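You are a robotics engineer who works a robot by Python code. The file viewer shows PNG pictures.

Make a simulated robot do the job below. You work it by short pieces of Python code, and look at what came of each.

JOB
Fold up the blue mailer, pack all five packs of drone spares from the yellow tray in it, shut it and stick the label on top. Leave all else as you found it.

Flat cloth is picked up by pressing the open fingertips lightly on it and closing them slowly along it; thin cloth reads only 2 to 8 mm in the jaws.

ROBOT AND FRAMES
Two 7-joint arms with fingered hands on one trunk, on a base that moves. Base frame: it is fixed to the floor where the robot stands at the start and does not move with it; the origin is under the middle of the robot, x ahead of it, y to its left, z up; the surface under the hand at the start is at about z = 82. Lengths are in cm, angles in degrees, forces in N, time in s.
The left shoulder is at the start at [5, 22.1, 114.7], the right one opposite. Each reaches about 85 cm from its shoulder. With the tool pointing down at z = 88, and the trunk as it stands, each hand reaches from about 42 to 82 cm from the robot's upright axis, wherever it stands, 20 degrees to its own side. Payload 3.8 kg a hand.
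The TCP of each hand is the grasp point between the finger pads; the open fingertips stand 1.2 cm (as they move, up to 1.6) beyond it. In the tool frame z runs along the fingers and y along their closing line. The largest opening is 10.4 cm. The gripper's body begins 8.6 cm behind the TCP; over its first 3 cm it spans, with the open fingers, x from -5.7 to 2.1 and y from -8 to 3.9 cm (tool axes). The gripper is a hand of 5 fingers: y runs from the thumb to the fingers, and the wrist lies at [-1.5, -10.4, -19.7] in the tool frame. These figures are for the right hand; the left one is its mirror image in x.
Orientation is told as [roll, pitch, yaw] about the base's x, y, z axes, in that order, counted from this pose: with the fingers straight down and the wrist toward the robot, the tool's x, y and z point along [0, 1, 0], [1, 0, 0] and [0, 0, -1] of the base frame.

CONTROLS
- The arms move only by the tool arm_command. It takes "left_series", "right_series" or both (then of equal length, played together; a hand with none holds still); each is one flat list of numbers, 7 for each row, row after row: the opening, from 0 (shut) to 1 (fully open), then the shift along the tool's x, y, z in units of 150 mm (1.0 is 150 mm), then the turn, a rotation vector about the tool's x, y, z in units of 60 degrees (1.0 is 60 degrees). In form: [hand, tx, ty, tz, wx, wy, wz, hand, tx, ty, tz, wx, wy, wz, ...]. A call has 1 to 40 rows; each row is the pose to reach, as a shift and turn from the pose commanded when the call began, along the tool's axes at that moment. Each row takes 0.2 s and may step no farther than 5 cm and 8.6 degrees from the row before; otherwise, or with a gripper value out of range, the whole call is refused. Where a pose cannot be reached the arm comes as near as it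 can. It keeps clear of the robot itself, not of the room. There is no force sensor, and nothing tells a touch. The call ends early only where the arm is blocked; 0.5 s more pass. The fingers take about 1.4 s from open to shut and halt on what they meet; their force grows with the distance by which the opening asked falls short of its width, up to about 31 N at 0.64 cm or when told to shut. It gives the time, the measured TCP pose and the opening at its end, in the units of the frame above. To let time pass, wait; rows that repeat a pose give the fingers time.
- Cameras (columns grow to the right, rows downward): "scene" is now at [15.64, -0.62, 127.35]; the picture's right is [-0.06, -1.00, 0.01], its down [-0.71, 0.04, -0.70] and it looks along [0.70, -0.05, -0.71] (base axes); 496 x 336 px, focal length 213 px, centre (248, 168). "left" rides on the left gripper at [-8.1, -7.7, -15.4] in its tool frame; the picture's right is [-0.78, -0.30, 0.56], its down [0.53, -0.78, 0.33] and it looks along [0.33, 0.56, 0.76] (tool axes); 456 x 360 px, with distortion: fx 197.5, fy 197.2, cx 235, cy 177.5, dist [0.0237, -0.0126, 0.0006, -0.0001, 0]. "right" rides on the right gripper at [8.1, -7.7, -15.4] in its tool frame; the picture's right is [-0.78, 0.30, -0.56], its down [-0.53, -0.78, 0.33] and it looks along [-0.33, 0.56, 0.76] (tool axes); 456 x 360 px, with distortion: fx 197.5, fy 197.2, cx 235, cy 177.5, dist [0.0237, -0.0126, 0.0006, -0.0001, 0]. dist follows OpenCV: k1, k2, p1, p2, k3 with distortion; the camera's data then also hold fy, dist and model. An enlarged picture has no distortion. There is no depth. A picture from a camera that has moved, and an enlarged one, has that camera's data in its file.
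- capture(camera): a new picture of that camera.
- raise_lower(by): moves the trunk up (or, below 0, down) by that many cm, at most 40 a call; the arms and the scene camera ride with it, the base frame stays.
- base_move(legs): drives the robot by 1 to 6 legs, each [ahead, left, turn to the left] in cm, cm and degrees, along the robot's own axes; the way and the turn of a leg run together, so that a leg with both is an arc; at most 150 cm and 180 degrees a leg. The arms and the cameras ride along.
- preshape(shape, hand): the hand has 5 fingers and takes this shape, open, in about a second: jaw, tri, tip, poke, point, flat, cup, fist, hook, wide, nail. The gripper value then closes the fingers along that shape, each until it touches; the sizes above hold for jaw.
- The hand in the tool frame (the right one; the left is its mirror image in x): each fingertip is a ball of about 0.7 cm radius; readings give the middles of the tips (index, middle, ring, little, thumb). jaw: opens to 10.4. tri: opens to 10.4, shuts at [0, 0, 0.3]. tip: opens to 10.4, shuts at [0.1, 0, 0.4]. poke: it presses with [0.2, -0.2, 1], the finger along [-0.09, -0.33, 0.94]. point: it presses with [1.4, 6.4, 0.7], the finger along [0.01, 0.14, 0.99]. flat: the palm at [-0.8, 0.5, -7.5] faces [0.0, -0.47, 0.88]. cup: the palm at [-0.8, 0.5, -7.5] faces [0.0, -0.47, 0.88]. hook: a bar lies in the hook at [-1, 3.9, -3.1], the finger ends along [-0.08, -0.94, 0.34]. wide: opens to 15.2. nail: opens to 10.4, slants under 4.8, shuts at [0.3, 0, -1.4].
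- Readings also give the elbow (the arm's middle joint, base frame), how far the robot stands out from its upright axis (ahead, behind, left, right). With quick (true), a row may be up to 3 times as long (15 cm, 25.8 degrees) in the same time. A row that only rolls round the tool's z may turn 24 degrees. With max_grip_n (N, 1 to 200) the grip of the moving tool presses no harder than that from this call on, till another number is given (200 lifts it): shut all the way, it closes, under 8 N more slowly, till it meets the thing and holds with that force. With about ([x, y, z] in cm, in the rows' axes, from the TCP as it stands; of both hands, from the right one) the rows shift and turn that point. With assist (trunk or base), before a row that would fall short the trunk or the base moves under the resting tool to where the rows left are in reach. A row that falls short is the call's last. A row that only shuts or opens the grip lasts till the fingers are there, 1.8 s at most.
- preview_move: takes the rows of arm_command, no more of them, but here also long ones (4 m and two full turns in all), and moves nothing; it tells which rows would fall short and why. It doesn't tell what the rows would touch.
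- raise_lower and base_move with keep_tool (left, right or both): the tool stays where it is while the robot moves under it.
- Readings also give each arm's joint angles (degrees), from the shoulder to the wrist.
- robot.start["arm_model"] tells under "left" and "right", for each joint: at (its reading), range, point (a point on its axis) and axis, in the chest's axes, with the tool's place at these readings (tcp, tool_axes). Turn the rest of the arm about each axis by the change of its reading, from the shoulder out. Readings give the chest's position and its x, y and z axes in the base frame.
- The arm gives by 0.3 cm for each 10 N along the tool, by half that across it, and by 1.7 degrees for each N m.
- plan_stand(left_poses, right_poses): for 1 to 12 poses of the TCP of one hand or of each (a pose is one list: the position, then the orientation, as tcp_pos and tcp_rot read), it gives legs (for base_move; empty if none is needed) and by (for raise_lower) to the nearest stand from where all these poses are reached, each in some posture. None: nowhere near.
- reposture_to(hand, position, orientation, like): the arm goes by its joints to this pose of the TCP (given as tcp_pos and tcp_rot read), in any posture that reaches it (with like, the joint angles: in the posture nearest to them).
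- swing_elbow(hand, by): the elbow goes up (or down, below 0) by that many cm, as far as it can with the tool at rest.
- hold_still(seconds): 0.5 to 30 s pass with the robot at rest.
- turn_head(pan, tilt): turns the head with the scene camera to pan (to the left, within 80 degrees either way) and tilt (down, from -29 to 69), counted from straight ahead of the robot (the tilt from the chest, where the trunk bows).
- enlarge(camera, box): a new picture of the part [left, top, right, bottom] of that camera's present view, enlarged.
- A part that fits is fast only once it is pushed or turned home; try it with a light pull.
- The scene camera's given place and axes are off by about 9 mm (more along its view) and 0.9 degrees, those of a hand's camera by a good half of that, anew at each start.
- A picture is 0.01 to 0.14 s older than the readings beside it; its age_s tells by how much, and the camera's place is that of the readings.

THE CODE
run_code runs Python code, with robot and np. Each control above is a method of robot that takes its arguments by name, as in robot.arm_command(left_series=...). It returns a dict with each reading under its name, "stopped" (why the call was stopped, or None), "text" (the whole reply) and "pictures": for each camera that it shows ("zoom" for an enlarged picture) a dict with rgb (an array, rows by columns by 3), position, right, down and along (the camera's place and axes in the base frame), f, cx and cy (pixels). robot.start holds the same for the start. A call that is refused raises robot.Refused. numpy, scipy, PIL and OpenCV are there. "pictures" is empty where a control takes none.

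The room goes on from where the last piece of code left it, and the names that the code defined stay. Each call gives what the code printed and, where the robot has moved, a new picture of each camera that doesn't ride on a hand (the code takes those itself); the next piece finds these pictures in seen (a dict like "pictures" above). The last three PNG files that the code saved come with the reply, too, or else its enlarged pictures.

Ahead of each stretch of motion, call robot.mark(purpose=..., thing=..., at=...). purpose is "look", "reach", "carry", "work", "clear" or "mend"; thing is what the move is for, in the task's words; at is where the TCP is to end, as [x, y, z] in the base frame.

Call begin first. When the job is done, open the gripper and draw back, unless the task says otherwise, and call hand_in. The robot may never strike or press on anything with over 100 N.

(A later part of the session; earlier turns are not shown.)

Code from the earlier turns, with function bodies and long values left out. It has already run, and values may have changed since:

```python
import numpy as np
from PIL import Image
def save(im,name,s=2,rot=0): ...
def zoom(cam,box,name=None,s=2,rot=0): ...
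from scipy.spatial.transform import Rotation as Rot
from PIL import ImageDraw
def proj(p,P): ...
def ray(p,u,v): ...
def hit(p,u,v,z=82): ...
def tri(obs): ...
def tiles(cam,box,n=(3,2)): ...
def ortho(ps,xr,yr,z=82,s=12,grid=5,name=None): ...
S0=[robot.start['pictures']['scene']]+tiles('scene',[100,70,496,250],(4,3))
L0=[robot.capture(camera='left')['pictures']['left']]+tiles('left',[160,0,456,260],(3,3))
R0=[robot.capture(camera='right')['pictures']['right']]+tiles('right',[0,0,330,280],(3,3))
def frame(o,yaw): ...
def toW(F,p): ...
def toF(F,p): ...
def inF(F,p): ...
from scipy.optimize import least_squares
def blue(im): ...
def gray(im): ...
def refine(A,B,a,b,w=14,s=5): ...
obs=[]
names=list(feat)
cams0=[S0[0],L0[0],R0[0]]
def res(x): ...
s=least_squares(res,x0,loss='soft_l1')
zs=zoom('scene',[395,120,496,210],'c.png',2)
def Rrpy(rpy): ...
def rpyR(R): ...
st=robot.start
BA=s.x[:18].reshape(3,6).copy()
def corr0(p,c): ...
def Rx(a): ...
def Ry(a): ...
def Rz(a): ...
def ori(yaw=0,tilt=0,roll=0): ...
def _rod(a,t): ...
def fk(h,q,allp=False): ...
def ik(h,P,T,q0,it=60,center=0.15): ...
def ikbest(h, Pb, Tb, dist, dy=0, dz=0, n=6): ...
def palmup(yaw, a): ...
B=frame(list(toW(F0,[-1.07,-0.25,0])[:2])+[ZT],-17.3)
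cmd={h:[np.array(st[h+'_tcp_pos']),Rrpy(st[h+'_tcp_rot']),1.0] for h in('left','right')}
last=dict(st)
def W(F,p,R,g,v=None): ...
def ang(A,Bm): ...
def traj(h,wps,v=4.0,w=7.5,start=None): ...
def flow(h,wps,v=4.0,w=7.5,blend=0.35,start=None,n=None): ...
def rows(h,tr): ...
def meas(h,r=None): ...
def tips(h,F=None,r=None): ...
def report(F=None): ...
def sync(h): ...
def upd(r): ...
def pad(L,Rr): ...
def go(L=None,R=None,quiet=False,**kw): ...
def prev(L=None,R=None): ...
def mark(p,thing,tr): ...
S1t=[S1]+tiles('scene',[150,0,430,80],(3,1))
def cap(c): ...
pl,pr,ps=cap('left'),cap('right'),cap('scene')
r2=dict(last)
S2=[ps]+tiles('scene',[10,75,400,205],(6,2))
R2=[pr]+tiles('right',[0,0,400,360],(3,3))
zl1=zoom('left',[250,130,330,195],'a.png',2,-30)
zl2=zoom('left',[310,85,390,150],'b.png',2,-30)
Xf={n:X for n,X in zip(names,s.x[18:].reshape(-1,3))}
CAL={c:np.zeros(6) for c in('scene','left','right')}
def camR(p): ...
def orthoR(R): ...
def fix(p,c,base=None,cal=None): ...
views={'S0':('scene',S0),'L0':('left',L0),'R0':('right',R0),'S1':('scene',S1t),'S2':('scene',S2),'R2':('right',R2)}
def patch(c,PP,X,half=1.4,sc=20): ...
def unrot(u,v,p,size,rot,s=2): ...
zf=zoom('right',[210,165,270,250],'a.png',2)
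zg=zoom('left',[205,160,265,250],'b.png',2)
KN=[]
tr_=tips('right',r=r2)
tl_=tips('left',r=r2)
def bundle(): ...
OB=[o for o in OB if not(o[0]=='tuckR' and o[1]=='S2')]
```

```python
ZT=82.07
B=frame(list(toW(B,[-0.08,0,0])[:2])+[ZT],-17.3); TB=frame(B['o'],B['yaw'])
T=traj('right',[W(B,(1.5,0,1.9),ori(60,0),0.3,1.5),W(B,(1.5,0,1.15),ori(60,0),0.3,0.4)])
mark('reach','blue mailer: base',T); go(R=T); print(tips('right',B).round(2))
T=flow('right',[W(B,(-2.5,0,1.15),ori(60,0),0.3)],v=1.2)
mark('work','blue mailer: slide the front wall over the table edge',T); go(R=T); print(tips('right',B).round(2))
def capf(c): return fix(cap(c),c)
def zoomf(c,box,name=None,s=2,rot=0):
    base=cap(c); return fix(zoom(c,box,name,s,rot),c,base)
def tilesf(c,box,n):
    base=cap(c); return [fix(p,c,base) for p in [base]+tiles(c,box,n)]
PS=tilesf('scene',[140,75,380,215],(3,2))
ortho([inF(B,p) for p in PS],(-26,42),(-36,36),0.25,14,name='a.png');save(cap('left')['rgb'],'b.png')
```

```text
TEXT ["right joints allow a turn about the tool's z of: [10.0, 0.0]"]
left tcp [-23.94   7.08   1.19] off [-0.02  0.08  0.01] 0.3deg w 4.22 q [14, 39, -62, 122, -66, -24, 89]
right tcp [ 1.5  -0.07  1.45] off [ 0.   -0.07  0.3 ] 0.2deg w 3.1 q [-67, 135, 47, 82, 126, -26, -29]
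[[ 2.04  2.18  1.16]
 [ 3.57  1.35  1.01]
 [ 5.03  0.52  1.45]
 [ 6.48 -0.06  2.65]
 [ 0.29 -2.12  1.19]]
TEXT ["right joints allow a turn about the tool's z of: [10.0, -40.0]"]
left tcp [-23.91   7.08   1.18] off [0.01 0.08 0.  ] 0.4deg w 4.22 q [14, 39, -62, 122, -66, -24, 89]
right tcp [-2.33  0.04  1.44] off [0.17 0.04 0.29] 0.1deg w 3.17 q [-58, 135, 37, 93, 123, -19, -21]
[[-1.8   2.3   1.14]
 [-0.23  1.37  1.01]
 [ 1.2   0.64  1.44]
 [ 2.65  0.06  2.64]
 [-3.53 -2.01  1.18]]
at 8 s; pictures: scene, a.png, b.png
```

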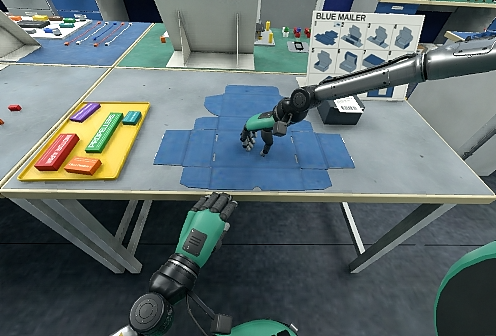

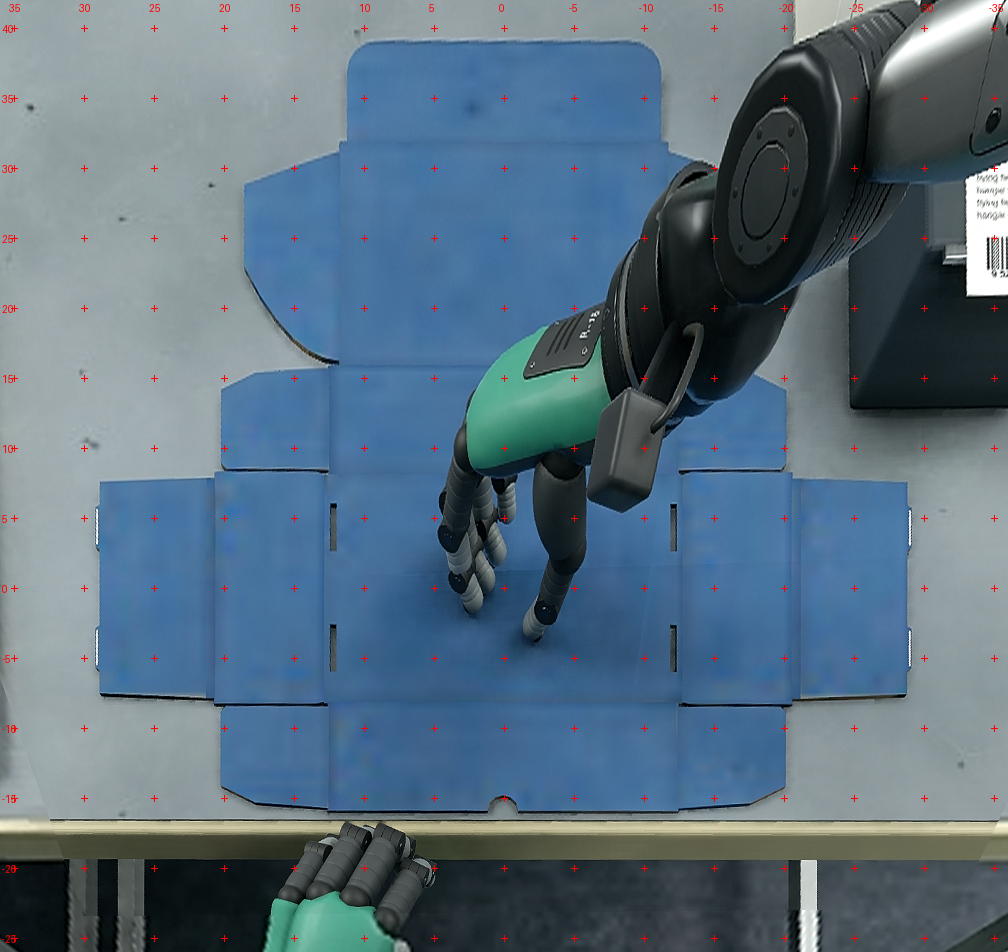

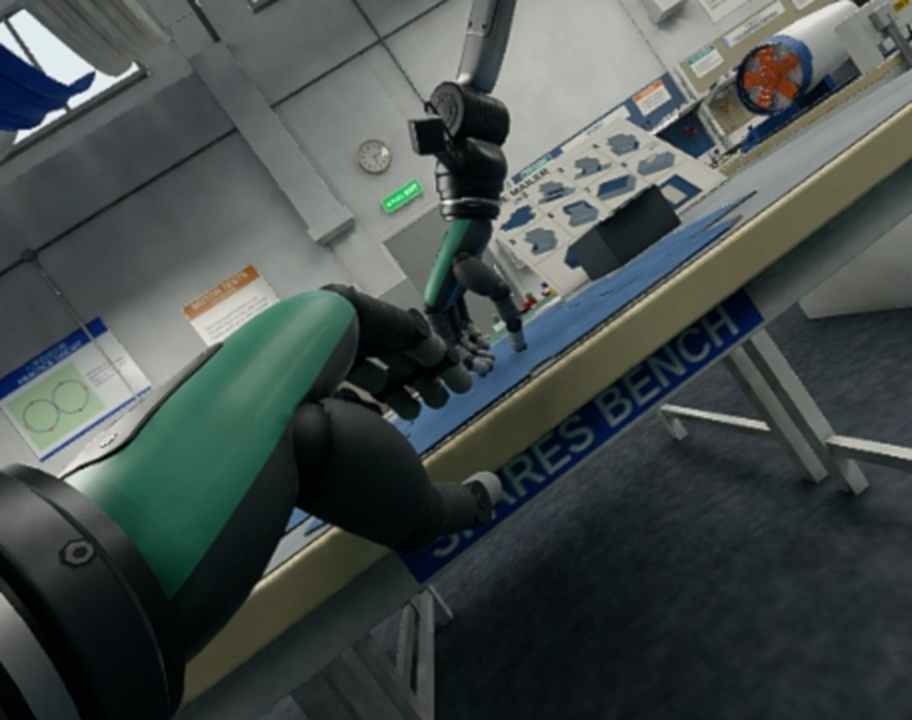

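```python
robot.mark(purpose='reach',thing='blue mailer: edge of the front wall',at=[float(x) for x in toW(B,(-19,2,5))])
upd(robot.preshape(shape='nail',hand='left')); cmd['left'][2]=1.0
print(last['left_fingertips'])
TRr=traj('right',[W(B,(-1.5,-1,2.2),ori(55,3),0.3,1.5),W(B,(2,-3.5,2.2),ori(50,5),0.3,2.5),W(B,(2,-3.5,1.25),ori(50,5),0.3,0.5)])
TLl=flow('left',[W(B,(-22,5,5),ori(-15,35),0.6),W(B,(-16.5,3,5.0),ori(0,25),0.42)],v=3)
prev(TLl,TRr)
go(TLl,TRr); print(last['left_fingertips'],tips('left',B).round(2),tips('right',B).round(2))
zg=zoomf('left',[200,150,290,270],'a.png',2); save(cap('right')['rgb'],'b.png')
```

```text
[[-0.02, 5.83, 0.19], [0.93, -0.42, -4.3], [2.49, -0.82, -4.99], [3.69, -0.82, -5.64], [0.01, -5.86, 0.21]]
PREVIEW 7 rows: every row is in reach
left fingertips at the last pose, as now bent (base frame): [[49.4, -14.8, 89.4], [42.3, -11.6, 91.1], [42.2, -9.9, 91.5], [42.2, -8.6, 92.2], [39.2, -11.6, 84.4]]
right fingertips at the last pose, as now bent (base frame): [[61.6, -23.1, 83.2], [62.4, -24.6, 83.2], [63.3, -25.9, 83.6], [64.3, -27.2, 84.8], [57.8, -26.1, 82.9]]
TEXT ["left joints allow a turn about the tool's z of: [250.0, -40.0]", "right joints allow a turn about the tool's z of: [0.0, 0.0]"]
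left tcp [-16.58   2.97   5.1 ] off [-0.08 -0.03  0.1 ] 0.2deg w 4.37 q [35, 8, -66, 113, -20, -78, 53]
right tcp [ 2.02 -3.62  1.57] off [ 0.02 -0.12  0.32] 0.2deg w 2.97 q [-60, 131, 37, 89, 122, -14, -18]
[[-0.04, 2.83, -1.42], [0.88, -0.33, -4.72], [2.53, -0.75, -5.44], [3.57, -0.83, -6.14], [-0.05, -2.99, -1.37]] [[-14.61   2.93   7.58]
 [-18.86   3.86   9.24]
 [-19.54   5.51   9.71]
 [-19.91   6.55  10.31]
 [-19.87   2.92   5.08]] [[ 3.04 -1.59  1.34]
 [ 4.33 -2.66  1.33]
 [ 5.59 -3.65  1.76]
 [ 6.86 -4.56  2.97]
 [ 0.56 -5.34  1.07]]
at 11 s; pictures: scene, a.png, b.png
```

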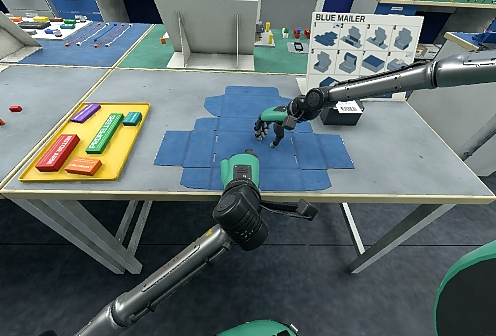

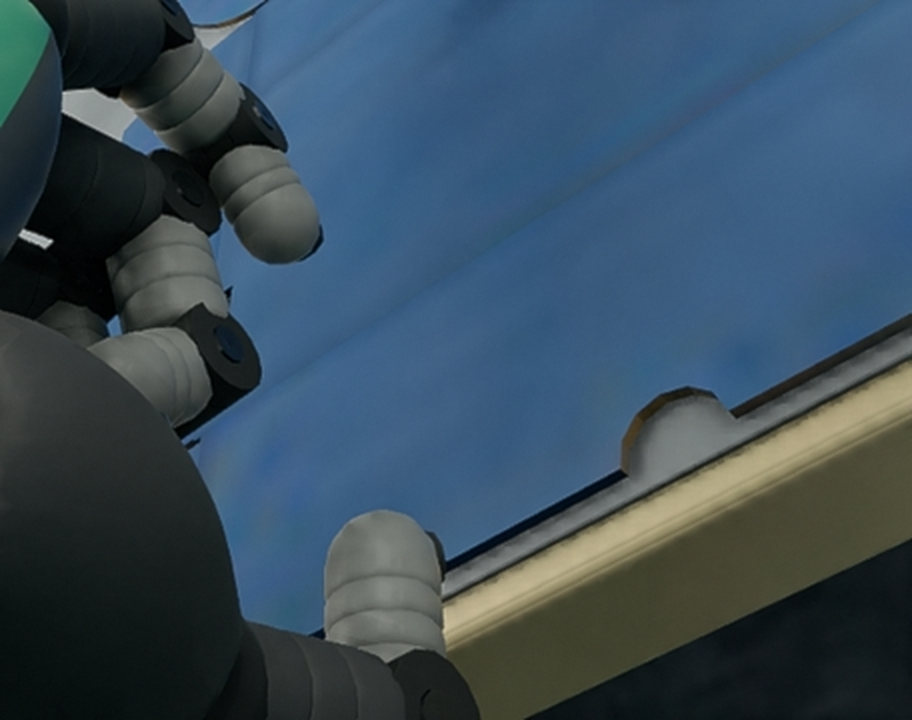

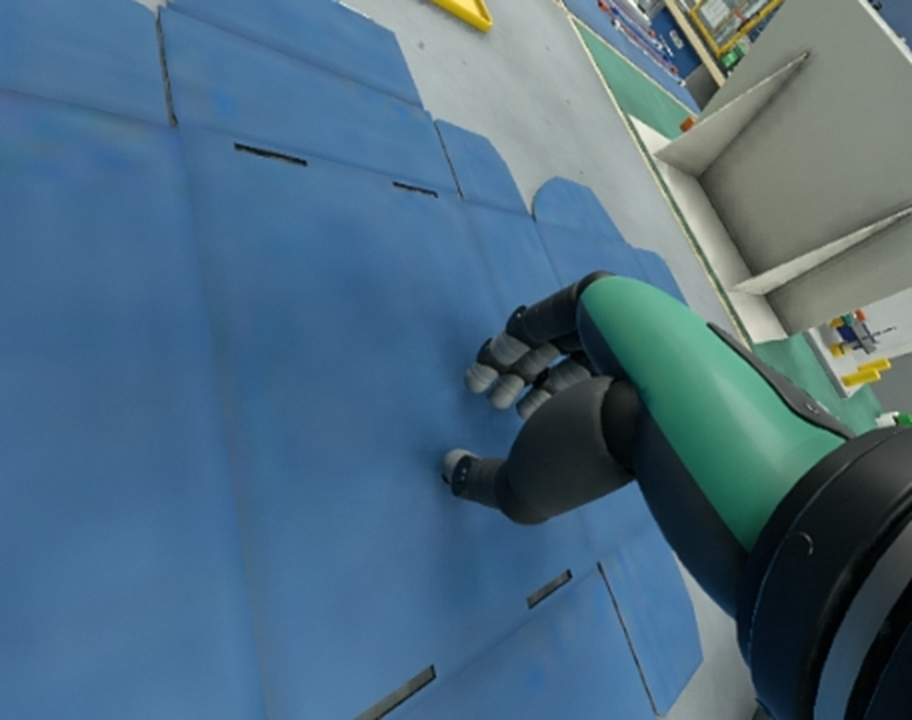

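```python
def toolpt(h,p,u,v,x):
    P,R=meas(h); o=(p['position']-P)@R; d=ray(p,u/2,v/2)@R; return o+d*(x-o[0])/d[0]
z2=zoomf('left',[215,225,275,275],'a.png',2)
for n,u,v,x in[('ball',384,570,-0.05),('IP',432,705,-1.15),('nailtip',430,532,-0.05),('iball',277,220,0),('iDIP',262,115,-1.05),('inail',312,255,0)]:
    print(n,toolpt('left',zg,u,v,x).round(2))
for n,u,v,z in[('edge',622,471,0.26),('edge bottom',626,478,0),('edge',735,410,.26),('mat',700,470,0),('wood',700,508,0)]: print(n,toF(B,hit(zg,u/2,v/2,ZT+z)).round(2))
```

```text
ball [-0.05 -2.85 -1.11]
IP [-1.15 -5.04 -2.78]
nailtip [-0.05 -2.15  0.49]
iball [ 0.    3.2  -1.05]
iDIP [-1.05  4.16 -2.3 ]
inail [ 0.    2.74 -0.3 ]
edge [-15.89   1.14   0.26]
edge bottom [-15.84   1.21   0.  ]
edge [-15.88  -1.16   0.26]
mat [-16.44  -0.15   0.  ]
wood [-17.14   0.05   0.  ]
at 11 s; pictures: a.png
```

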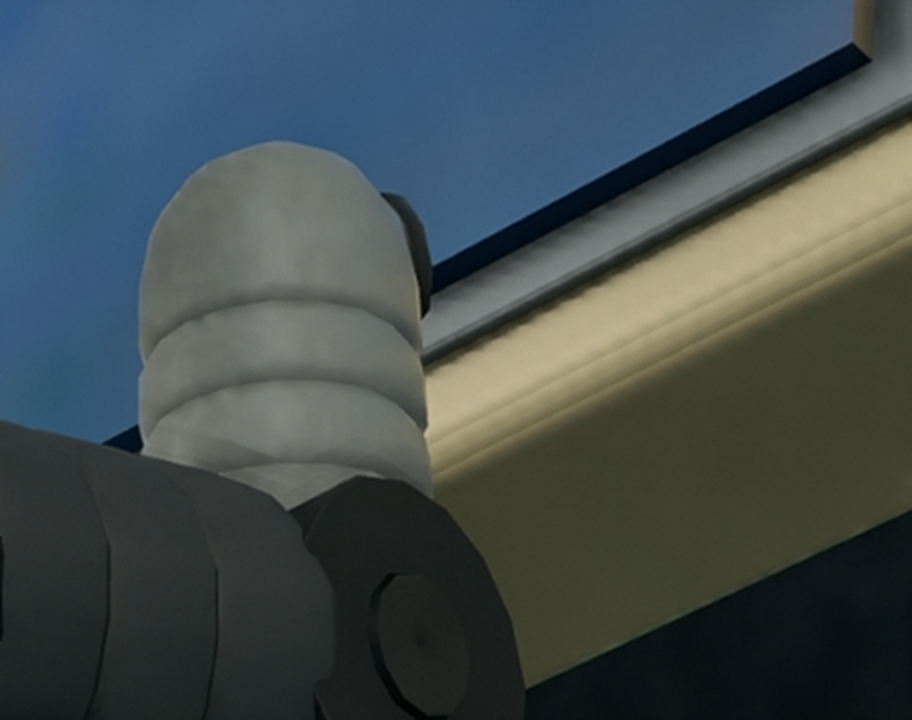

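```python
def WT(F,X,R,g,tip,v=None): return W(F,np.array(X,float)-R@np.array(tip),R,g,v)
THN=np.array([-0.03,-2.97,-1.37])
Rn=ori(0,13)
T=flow('left',[WT(B,(-16.6,4,2.0),Rn,0.42,THN)],v=2); T+=traj('left',[WT(B,(-16.6,4,0.8),Rn,0.42,THN,0.4)],start=T[-1])
mark('reach','blue mailer: edge of the front wall',T); go(L=T); print(last['left_fingertips'][4],tips('left',B)[4].round(2))
z2=zoomf('left',[215,215,285,275],'a.png',2)
```

```text
TEXT ["left joints allow a turn about the tool's z of: [170.0, -40.0]"]
left tcp [-13.41   4.02   0.19] off [-0.01 -0.01  0.06] 0.4deg w 4.38 q [38, 4, -61, 101, -8, -77, 49]
right tcp [ 2.02 -3.59  1.77] off [ 0.02 -0.09  0.52] 0.1deg w 2.78 q [-60, 131, 37, 89, 122, -14, -18]
[-0.1, -3.0, -1.61] [-16.7    3.92   1.07]
at 13 s; pictures: scene, a.png
```

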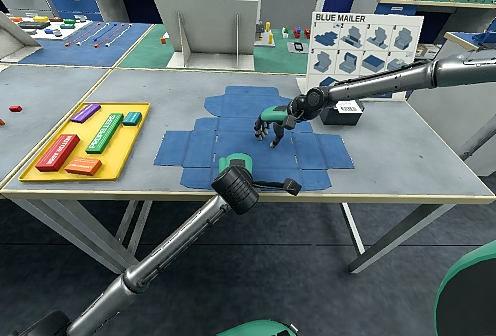

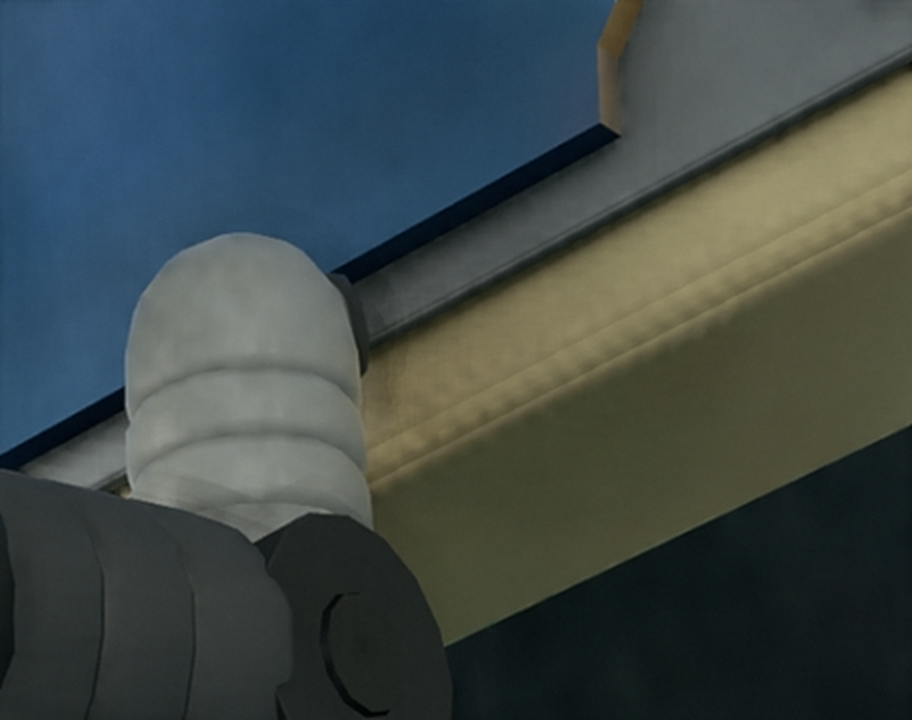

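```python
print(last['right_fingertips'],last['chest position'])
T=traj('left',[WT(B,(-15.3,4,0.8),Rn,0.42,THN,0.35)])
mark('work','blue mailer: front wall',T); go(L=T); print(last['left_fingertips'][4],tips('left',B)[4].round(2),tips('right',B)[4].round(2))
z2=zoomf('left',[215,215,285,275],'a.png',2)
```

```text
[[0.53, 2.18, 0.42], [-1.15, 2.19, 0.43], [-2.75, 2.28, 0.0], [-4.3, 2.51, -1.2], [-0.02, -2.44, 0.44]] [1.01, -0.03, 115.29]
TEXT ["left joints allow a turn about the tool's z of: [160.0, -40.0]"]
left tcp [-12.13   4.07   0.25] off [-0.03  0.04  0.12] 0.2deg w 4.38 q [40, 3, -61, 98, -7, -76, 48]
right tcp [ 2.05 -3.5   1.6 ] off [0.05 0.   0.35] 0.3deg w 3.21 q [-60, 131, 37, 89, 122, -14, -18]
[-0.1, -3.0, -1.61] [-15.41   3.96   1.14] [ 0.45 -5.29  1.16]
at 14 s; pictures: scene, a.png
```

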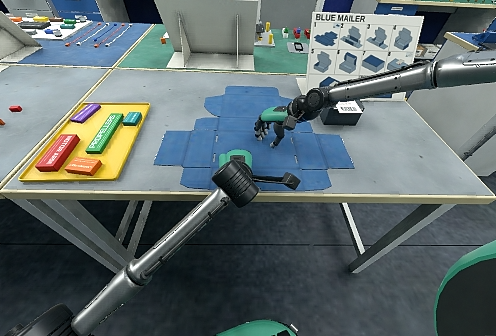

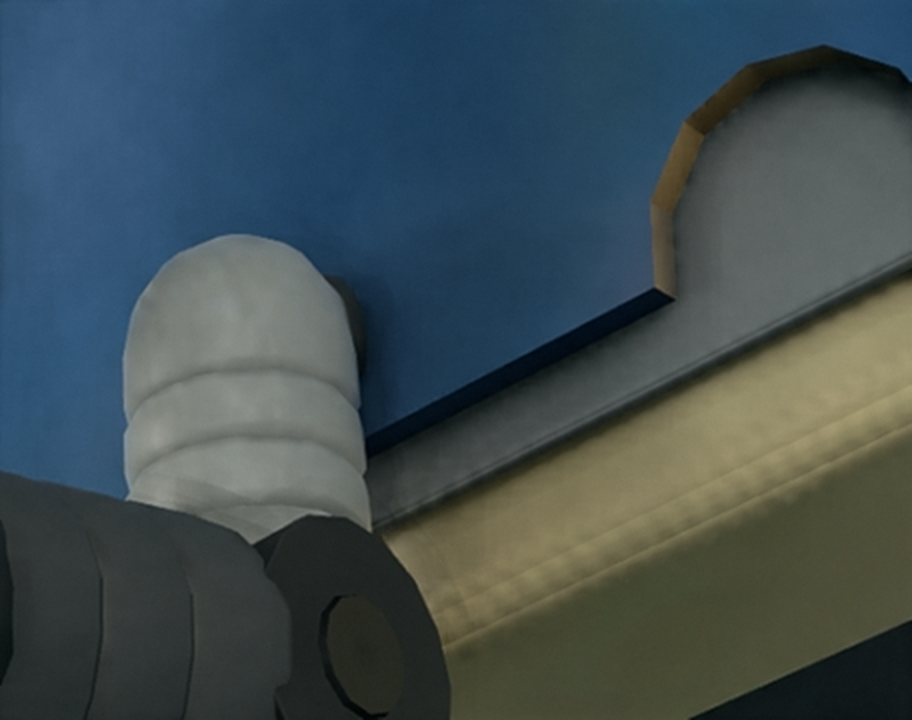

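```python
print(toolpt('left',z2,240,352,-0.05).round(2),toolpt('left',z2,352,665,-1.15).round(2))
for n,u,v,z in[('edge',657,287,0.26),('edge bottom',676,296,0),('edge2',366,440,.26),('mat',700,375,0)]: print(n,toF(B,hit(z2,u/2,v/2,ZT+z)).round(2))
z3=zoomf('right',[0,90,110,200],'a.png',2)
z4=zoomf('scene',[215,140,285,200],'b.png',2)
for i in range(3):
    r=robot.capture(camera='left'); print({k:v for k,v in r.items() if k not in('pictures',)})
```

```text
[-0.05 -2.96 -1.33] [-1.15 -5.38 -2.98]
edge [-15.97   1.17   0.26]
edge bottom [-15.94   1.17   0.  ]
edge2 [-15.98   3.54   0.26]
mat [-16.49   1.17   0.  ]
{'stopped': None, 'text': 'taken', 'taken': ''}
{'stopped': None, 'text': 'taken', 'taken': ''}
{'stopped': None, 'text': 'taken', 'taken': ''}
at 14 s; pictures: a.png, b.png
```

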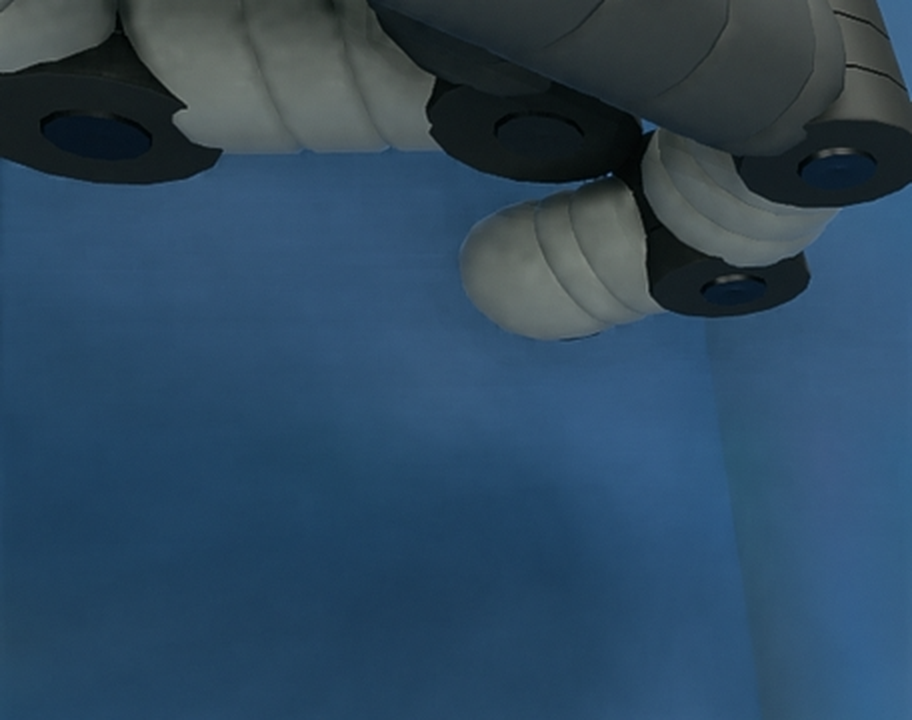

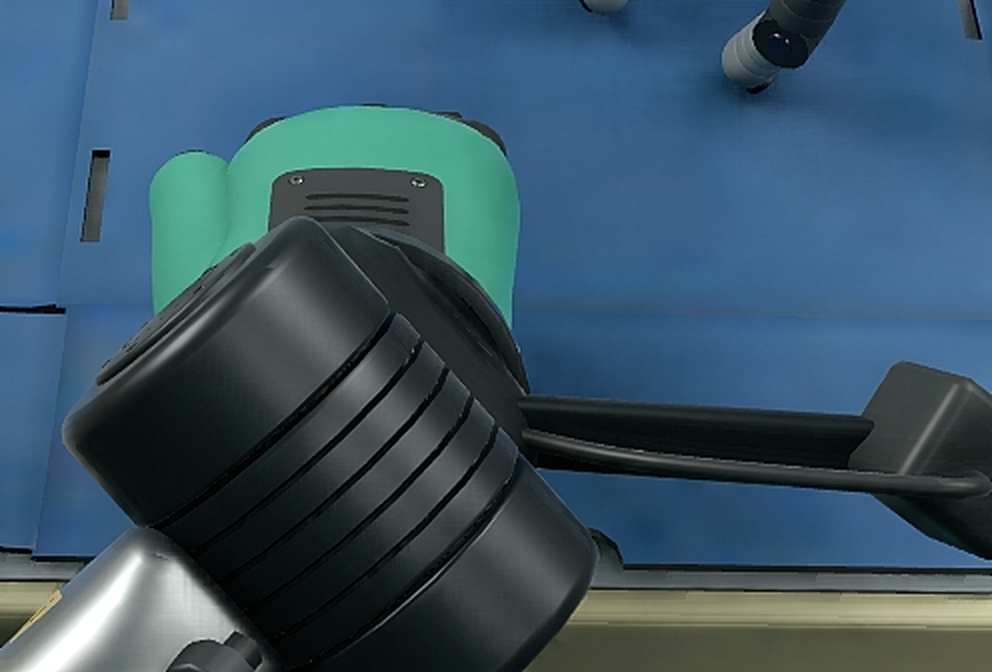

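```python
print(last['left_fingertips'],last['left_grip_width']); print(tips('left',B).round(2))
z5=zoomf('left',[200,150,290,270],'a.png',2)
```

```text
[[-0.04, 2.83, -1.42], [0.88, -0.33, -4.72], [2.53, -0.75, -5.44], [3.57, -0.83, -6.14], [-0.1, -3.0, -1.61]] 4.38
[[ -9.69   4.03   2.27]
 [-13.52   4.93   4.78]
 [-14.09   6.58   5.39]
 [-14.33   7.62   6.05]
 [-15.41   3.96   1.14]]
at 14 s; pictures: a.png
```

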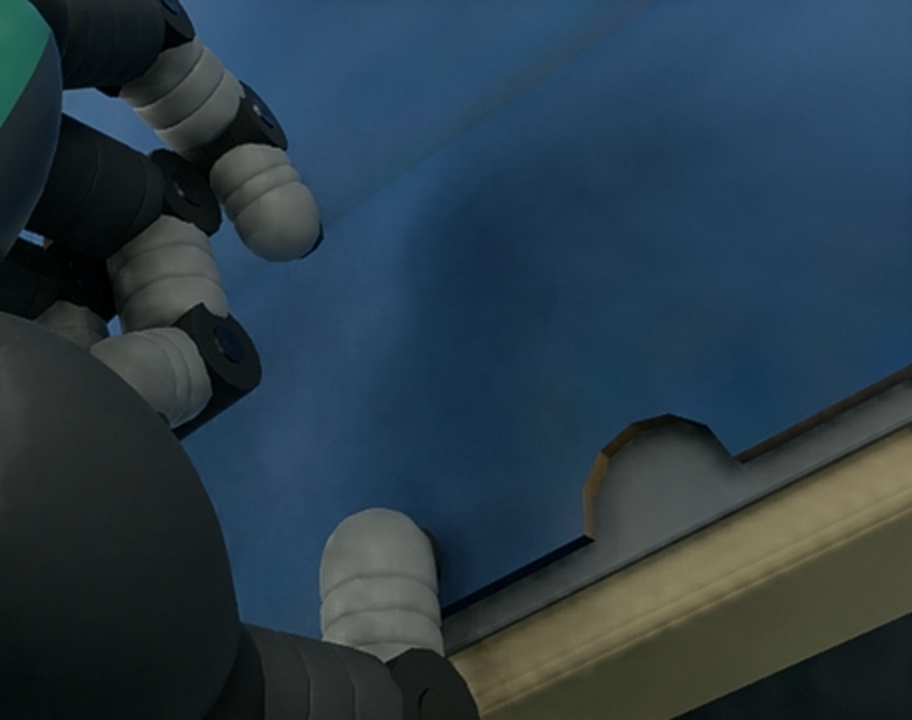

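```python
pB=inF(B,z2)
def rayB(u,v): return ray(pB,u/2,v/2)
def hitB(o,d,z): return o+d*(z-o[2])/d[2]
for (u1,v1),(u2,v2),z in[((602,123),(657,287),0.26),((620,135),(676,296),0.0),((598,45),(651,207),0.26)]:
    X=hitB(pB['position'],rayB(u2,v2),z); d=rayB(u1,v1)
    # camera 1 lies on the line X - t d; take the point with x = x2-1.3
    t=(X[0]-(pB['position'][0]-1.3))/d[0]; o1=X-t*d
    t2=(X[1]-pB['position'][1])/d[1]; o2=X-t2*d
    print((o1-pB['position']).round(3),(o2-pB['position']).round(3))
print(pB['position'])
```

```text
[-1.3   -0.066  0.081] [-1.204  0.    -0.071]
[-1.3   -0.08   0.098] [-1.183  0.    -0.091]
[-1.3   -0.023  0.021] [-1.263  0.    -0.033]
[-23.18269971  -4.58202276  13.59287955]
at 14 s; pictures: none, as the robot has not moved
```

```python
T=traj('left',[WT(B,(-16.65,4,0.9),Rn,0.42,THN,0.8),WT(B,(-16.65,4,0.3),Rn,0.42,THN,0.3)])
mark('mend','blue mailer: edge of the front wall',T); go(L=T); print(last['left_fingertips'][4],tips('left',B)[4].round(2))
z2=zoomf('left',[215,215,285,275],'a.png',2)
```

```text
TEXT ["left joints allow a turn about the tool's z of: [170.0, -40.0]"]
left tcp [-13.54   4.09  -0.2 ] off [-0.09  0.06  0.17] 0.4deg w 4.38 q [38, 4, -61, 101, -8, -76, 49]
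right tcp [ 2.02 -3.54  1.73] off [ 0.02 -0.04  0.48] 0.2deg w 2.94 q [-60, 131, 37, 89, 122, -14, -18]
[-0.09, -2.92, -1.54] [-16.73   4.     0.63]
at 15 s; pictures: scene, a.png
```

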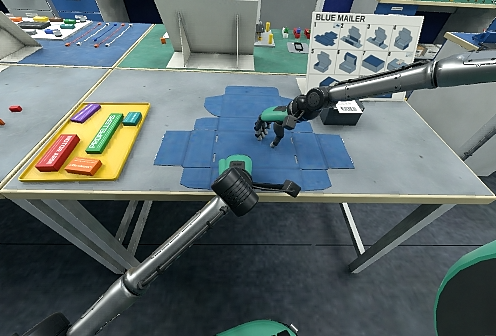

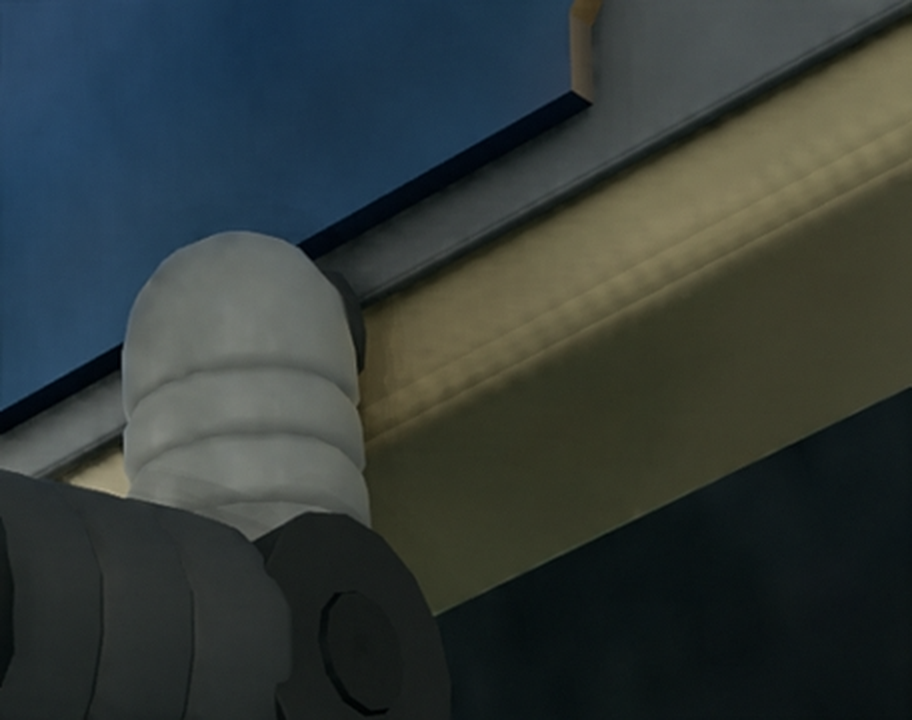

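```python
pB=inF(B,z2)
for (u1,v1),(u2,v2),z in[((602,123),(572,92),0.26),((620,135),(592,103),0.0),((598,45),(570,12),0.26)]:
    X=hitB(pB['position'],rayB(u2,v2),z); d=rayB(u1,v1)
    t=(X[0]-(pB['position'][0]+0.05))/d[0]; o1=X-t*d
    t2=(X[1]-pB['position'][1])/d[1]; o2=X-t2*d
    print((o1-pB['position']).round(3),(o2-pB['position']).round(3),X.round(2))
for n,u,v in[('nail front',322,268),('nail side',360,330),('nail rear',363,372)]: print(n,hitB(pB['position'],rayB(u,v),0.05).round(2))
z4=zoomf('scene',[235,170,265,195],'b.png',2)
```

```text
[ 0.05  -0.04   0.421] [0.109 0.    0.328] [-15.96   1.28   0.26]
[ 0.05  -0.057  0.429] [0.134 0.    0.296] [-15.94   1.28   0.  ]
[ 0.05  -0.057  0.428] [0.141 0.    0.294] [-15.4    1.12   0.26]
nail front [-16.08   3.61   0.05]
nail side [-16.65   3.41   0.05]
nail rear [-16.94   3.45   0.05]
at 15 s; pictures: b.png
```

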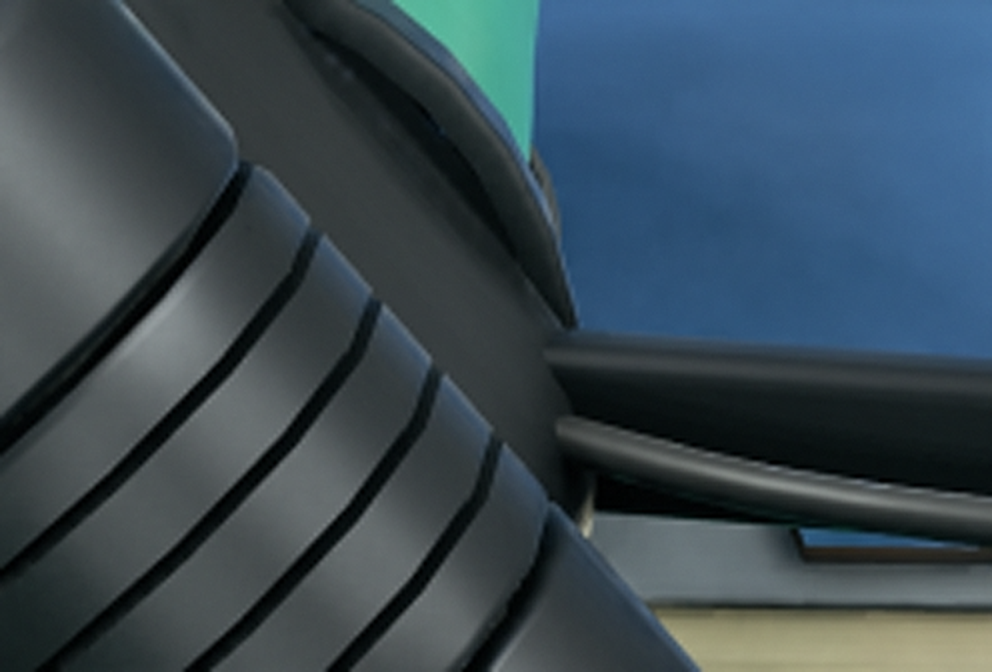

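```python
T=traj('left',[WT(B,(-15.6,4,0.27),Rn,0.42,THN,0.3)])
mark('work','blue mailer: front wall',T); go(L=T); print(last['left_fingertips'][4],tips('left',B)[4].round(2))
z2=zoomf('left',[215,215,285,275],'a.png',2);pB=inF(B,z2)
save(cap('left')['rgb'],'b.png')
```

```text
TEXT ["left joints allow a turn about the tool's z of: [160.0, -40.0]"]
left tcp [-12.75   3.88  -0.12] off [-0.35 -0.15  0.28] 0.2deg w 4.45 q [39, 3, -61, 99, -7, -76, 48]
right tcp [ 1.99 -3.51  1.66] off [-0.01 -0.01  0.41] 0.1deg w 3.06 q [-60, 131, 37, 89, 122, -14, -18]
[-0.06, -3.09, -1.49] [-16.09   3.82   0.64]
at 17 s; pictures: scene, a.png, b.png
```

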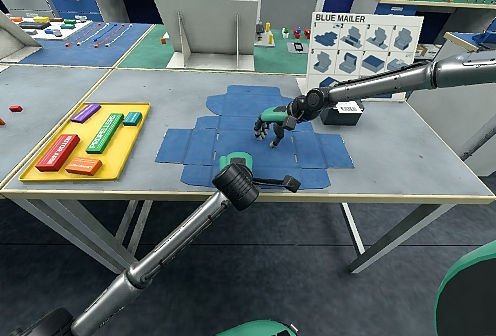

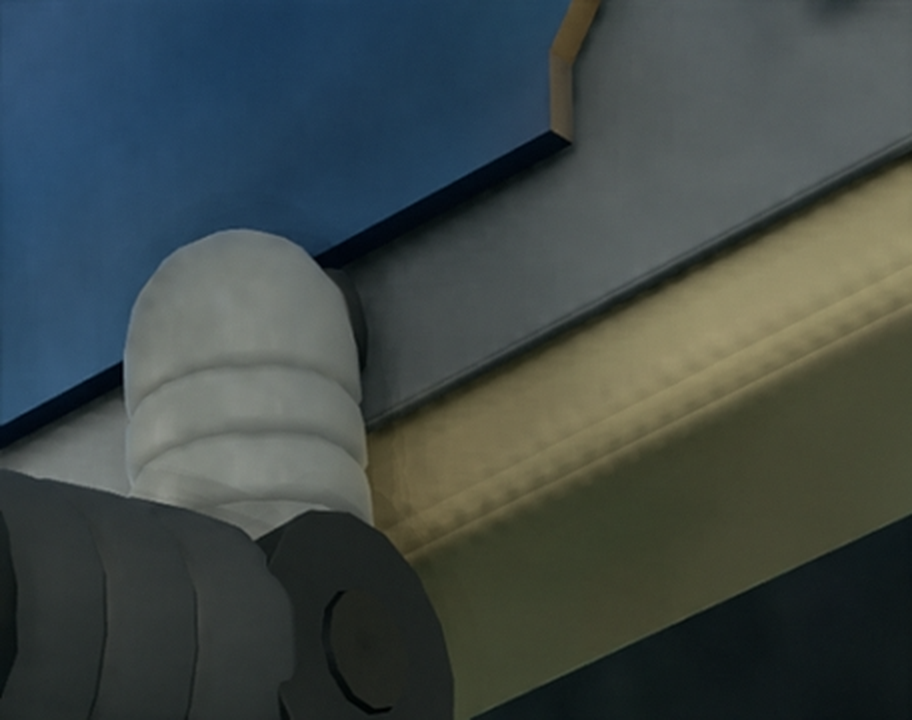

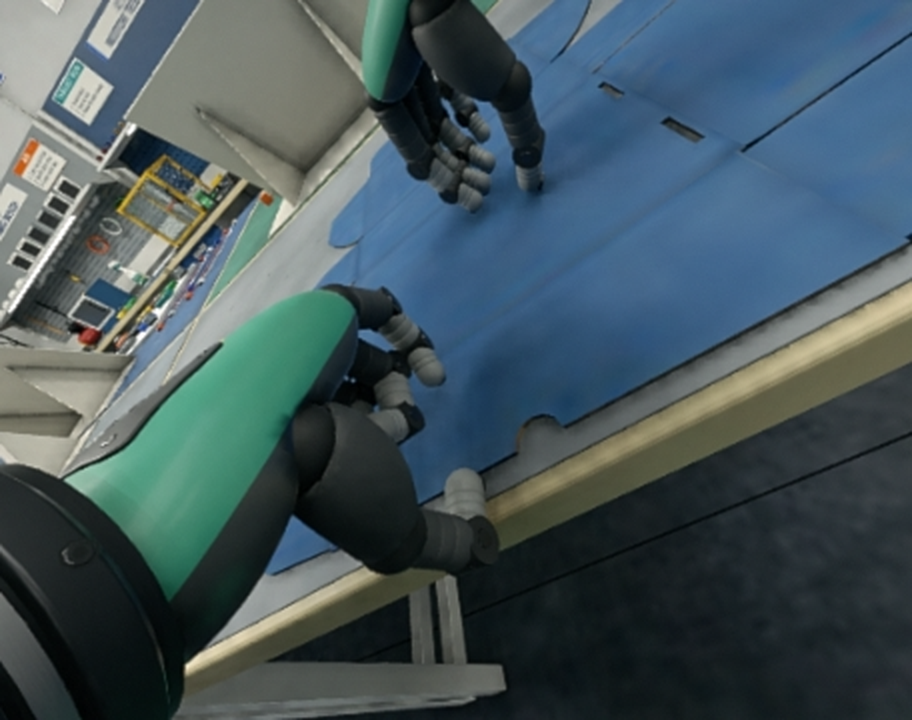

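```python
def arcpt(c,r,th): # front wall: hinge c=(x,z), angle th from flat
    return c[0]-r*np.cos(np.radians(th)), c[1]+r*np.sin(np.radians(th))
wp=[]
for th in(3,7,12,17):
    x,z=arcpt((-7.7,0.27),7.9-th*0.01,th); wp.append(WT(B,(x,4,z),Rn,0.42,THN,0.7))
T=traj('left',wp)
mark('work','blue mailer: front wall',T); go(L=T); print(last['left_fingertips'][4],tips('left',B)[4].round(2))
z2=zoomf('left',[215,215,285,275],'a.png',2);pB=inF(B,z2)
save(cap('left')['rgb'],'b.png')
```

```text
TEXT ["left joints allow a turn about the tool's z of: [160.0, -40.0]"]
left tcp [-11.95   4.1    1.93] off [-0.06  0.07  0.07] 0.2deg w 4.44 q [40, 2, -59, 99, -6, -78, 46]
right tcp [ 2.22 -3.45  1.61] off [0.22 0.05 0.36] 0.1deg w 3.11 q [-60, 131, 37, 89, 122, -14, -18]
[-0.1, -3.01, -1.5] [-15.22   4.     2.71]
at 18 s; pictures: scene, a.png, b.png
```

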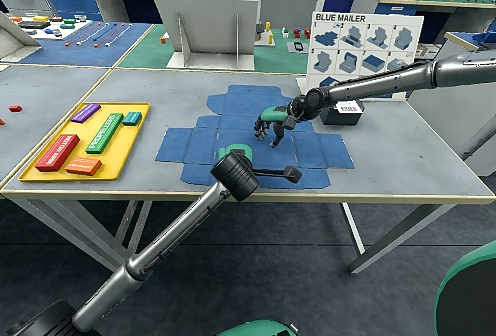

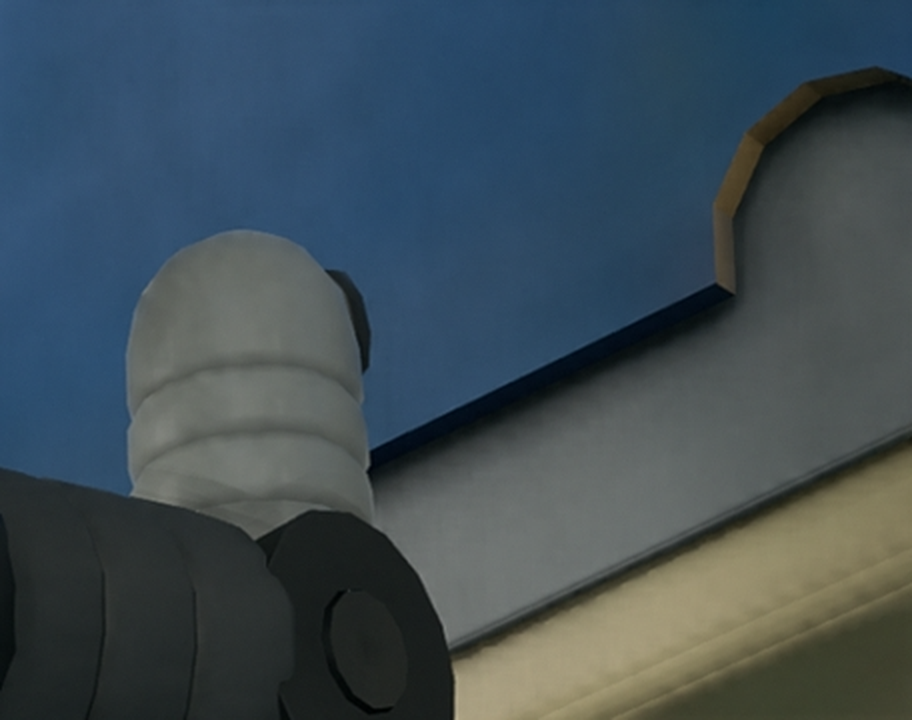

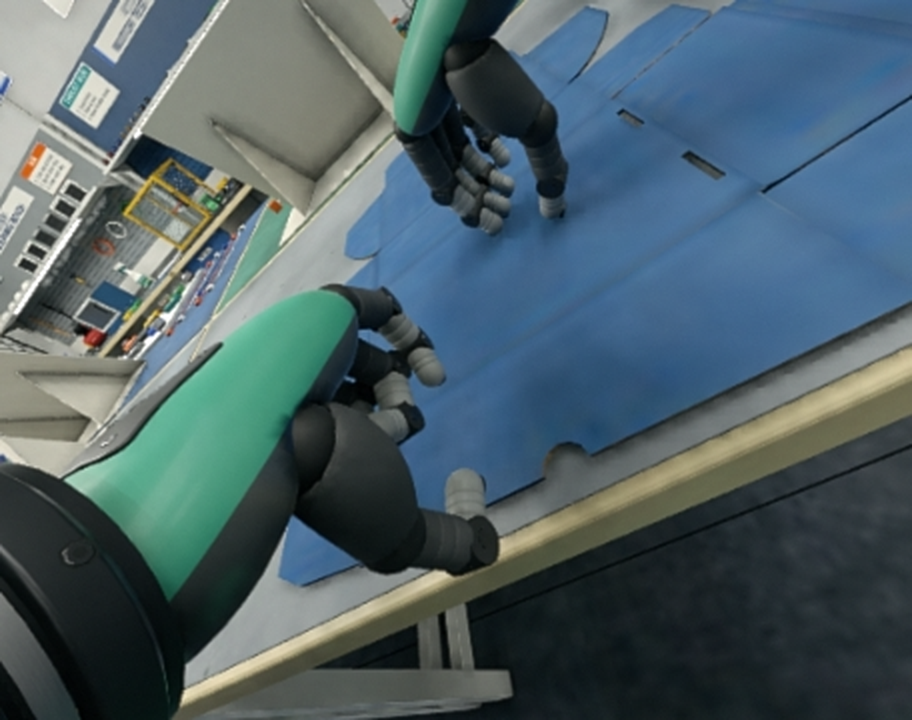

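```python
TH=0.26
def Hm(R=np.eye(3),t=(0,0,0)):
    M=np.eye(4);M[:3,:3]=R;M[:3,3]=t;return M
DIM=dict(a=8.2,b=12.72,h=7.75,eb=12.35,lb=11.78,ld=16.05,so=7.9,sp=0.6,si=7.6)
def model(S):
    """S: x,y,yaw and hinge angles; returns {panel:(outline Nx3 in table frame TB, frame)}; hinge lines at mid thickness"""
    g=lambda k:S.get(k,0.);D=DIM;a,b,h=D['a'],D['b'],D['h'];o={}
    M0=Hm(Rz(g('yaw'))@Ry(g('pitch'))@Rx(g('roll')),(g('x'),g('y'),TH/2+g('z')))
    def child(M,at,dirdeg,angle): return M@Hm(Rz(dirdeg),(at[0],at[1],0))@Hm(Ry(-angle))
    def add(n,M,pts): P=np.array([[p[0],p[1],TH/2,1] for p in pts]); o[n]=((P@M.T)[:,:3],M)
    add('base',M0,[(-a,-b),(-a,b),(a,b),(a,-b)])
    for sy in(1,-1):
        for sx in(1,-1): add('slot%d%d'%(sx,sy),M0,[(sx*2.65,sy*11.9),(sx*5.95,sy*11.9),(sx*5.95,sy*12.38),(sx*2.65,sy*12.38)])
    for n,sx in(('F',-1),('K',1)):
        M=child(M0,(sx*a,0),0 if sx>0 else 180,g(n)); e=D['eb']
        add(n,M,[(0,-e),(0,e),(h,e)]+([(h,1.15),(h-.8,.8),(h-1.1,0),(h-.8,-.8),(h,-1.15)] if sx<0 else [])+[(h,-e)])
        for sn,sy in(('L',1),('R',-1)):
            k=sy*sx; Me=child(M,(0,k*e),90*k,g('e'+n+sn))
            add('e'+n+sn,Me,[(0,-k*.25),(7.8,-k*.25),(7.8,-k*6.0),(5.3,-k*7.25),(0,-k*(h-.1))])
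        if sx>0:
            Ml=child(M,(h,0),0,g('lid'));l=D['lb'];d=D['ld']; add('lid',Ml,[(0,-l),(0,l),(d,l),(d,-l)])
            add('tuck',child(Ml,(d,0),0,g('tuck')),[(0,-11.25),(0,11.25),(5.2,11.25),(6.7,10.6),(7.35,9.1),(7.35,-9.1),(6.7,-10.6),(5.2,-11.25)])
            for sn,k in(('L',1),('R',-1)):
                add('d'+sn,child(Ml,(0,k*l),90*k,g('d'+sn)),[(0,-k*.3),(1.5,-k*.6),(3.2,-k*1.7),(5,-k*3.8),(6.75,-k*6.8),(6.75,-k*12.75),(0,-k*15.3)])
    for sn,k in(('L',1),('R',-1)):
        M=child(M0,(0,k*b),90*k,g('s'+sn)); add('s'+sn,M,[(0,-8.25),(0,8.25),(D['so'],8.25),(D['so'],-8.25)])
        M2=child(M,(D['so'],0),0,g('p'+sn)); add('p'+sn,M2,[(0,-7.85),(0,7.85),(D['sp'],7.85),(D['sp'],-7.85)])
        M3=child(M2,(D['sp'],0),0,g('i'+sn)); q=D['si']
        add('i'+sn,M3,[(0,-7.85),(0,7.85),(q,7.55),(q,5.8),(q+.3,5.6),(q+.3,3),(q,2.8),(q,-2.8),(q+.3,-3),(q+.3,-5.6),(q,-5.8),(q,-7.55)])
    return o
def overlay(p,S,name,s=2,only=None,pts=()):
    I=Image.fromarray(p['rgb']);I=I.resize((int(I.width*s),int(I.height*s)),Image.LANCZOS);D=ImageDraw.Draw(I)
    for n,(P,M) in model(S).items():
        if only and n not in only: continue
        P=np.r_[P,P[:1]];Q=np.concatenate([np.linspace(P[i],P[i+1],8) for i in range(len(P)-1)]);Qw=toW(TB,Q)
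        ok=((Qw-p['position'])@p['along'])>1;uv=proj(p,Qw)*s
        for i in range(len(uv)-1):
            if ok[i] and ok[i+1] and np.abs(uv[i:i+2]).max()<5000: D.line([tuple(uv[i]),tuple(uv[i+1])],fill=(255,255,0),width=1)
    for X in pts:
        u,v=proj(p,toW(TB,X))*s; D.ellipse([u-3,v-3,u+3,v+3],outline=(255,0,0))
    I.save(name)
def fit(S,free,obs,s=2):
    """obs: (picture, panel, vertex index, u, v) in pixels of the picture saved at scale s"""
    def r_(x):
        m=model({**S,**dict(zip(free,x))}); return np.concatenate([np.cross(toW(TB,m[n][0][i])-p['position'],ray(p,u/s,v/s)) for p,n,i,u,v in obs])
    q=least_squares(r_,[S.get(k,0.) for k in free],loss='soft_l1',f_scale=0.2); S.update({k:round(float(v),2) for k,v in zip(free,q.x)})
    print({k:S[k] for k in free},'resid',np.linalg.norm(r_(q.x).reshape(-1,3),axis=1).round(2)); return S
PS=tilesf('scene',[140,75,380,215],(3,2))
ortho([inF(TB,p) for p in PS],(-22,44),(-36,36),0.26,14,name='a.png')
S=dict(x=0.6,y=-0.3,yaw=-1.8)
zs=zoomf('scene',[145,80,365,205]);overlay(zs,S,'b.png')
```

```text
at 18 s; pictures: a.png, b.png
```

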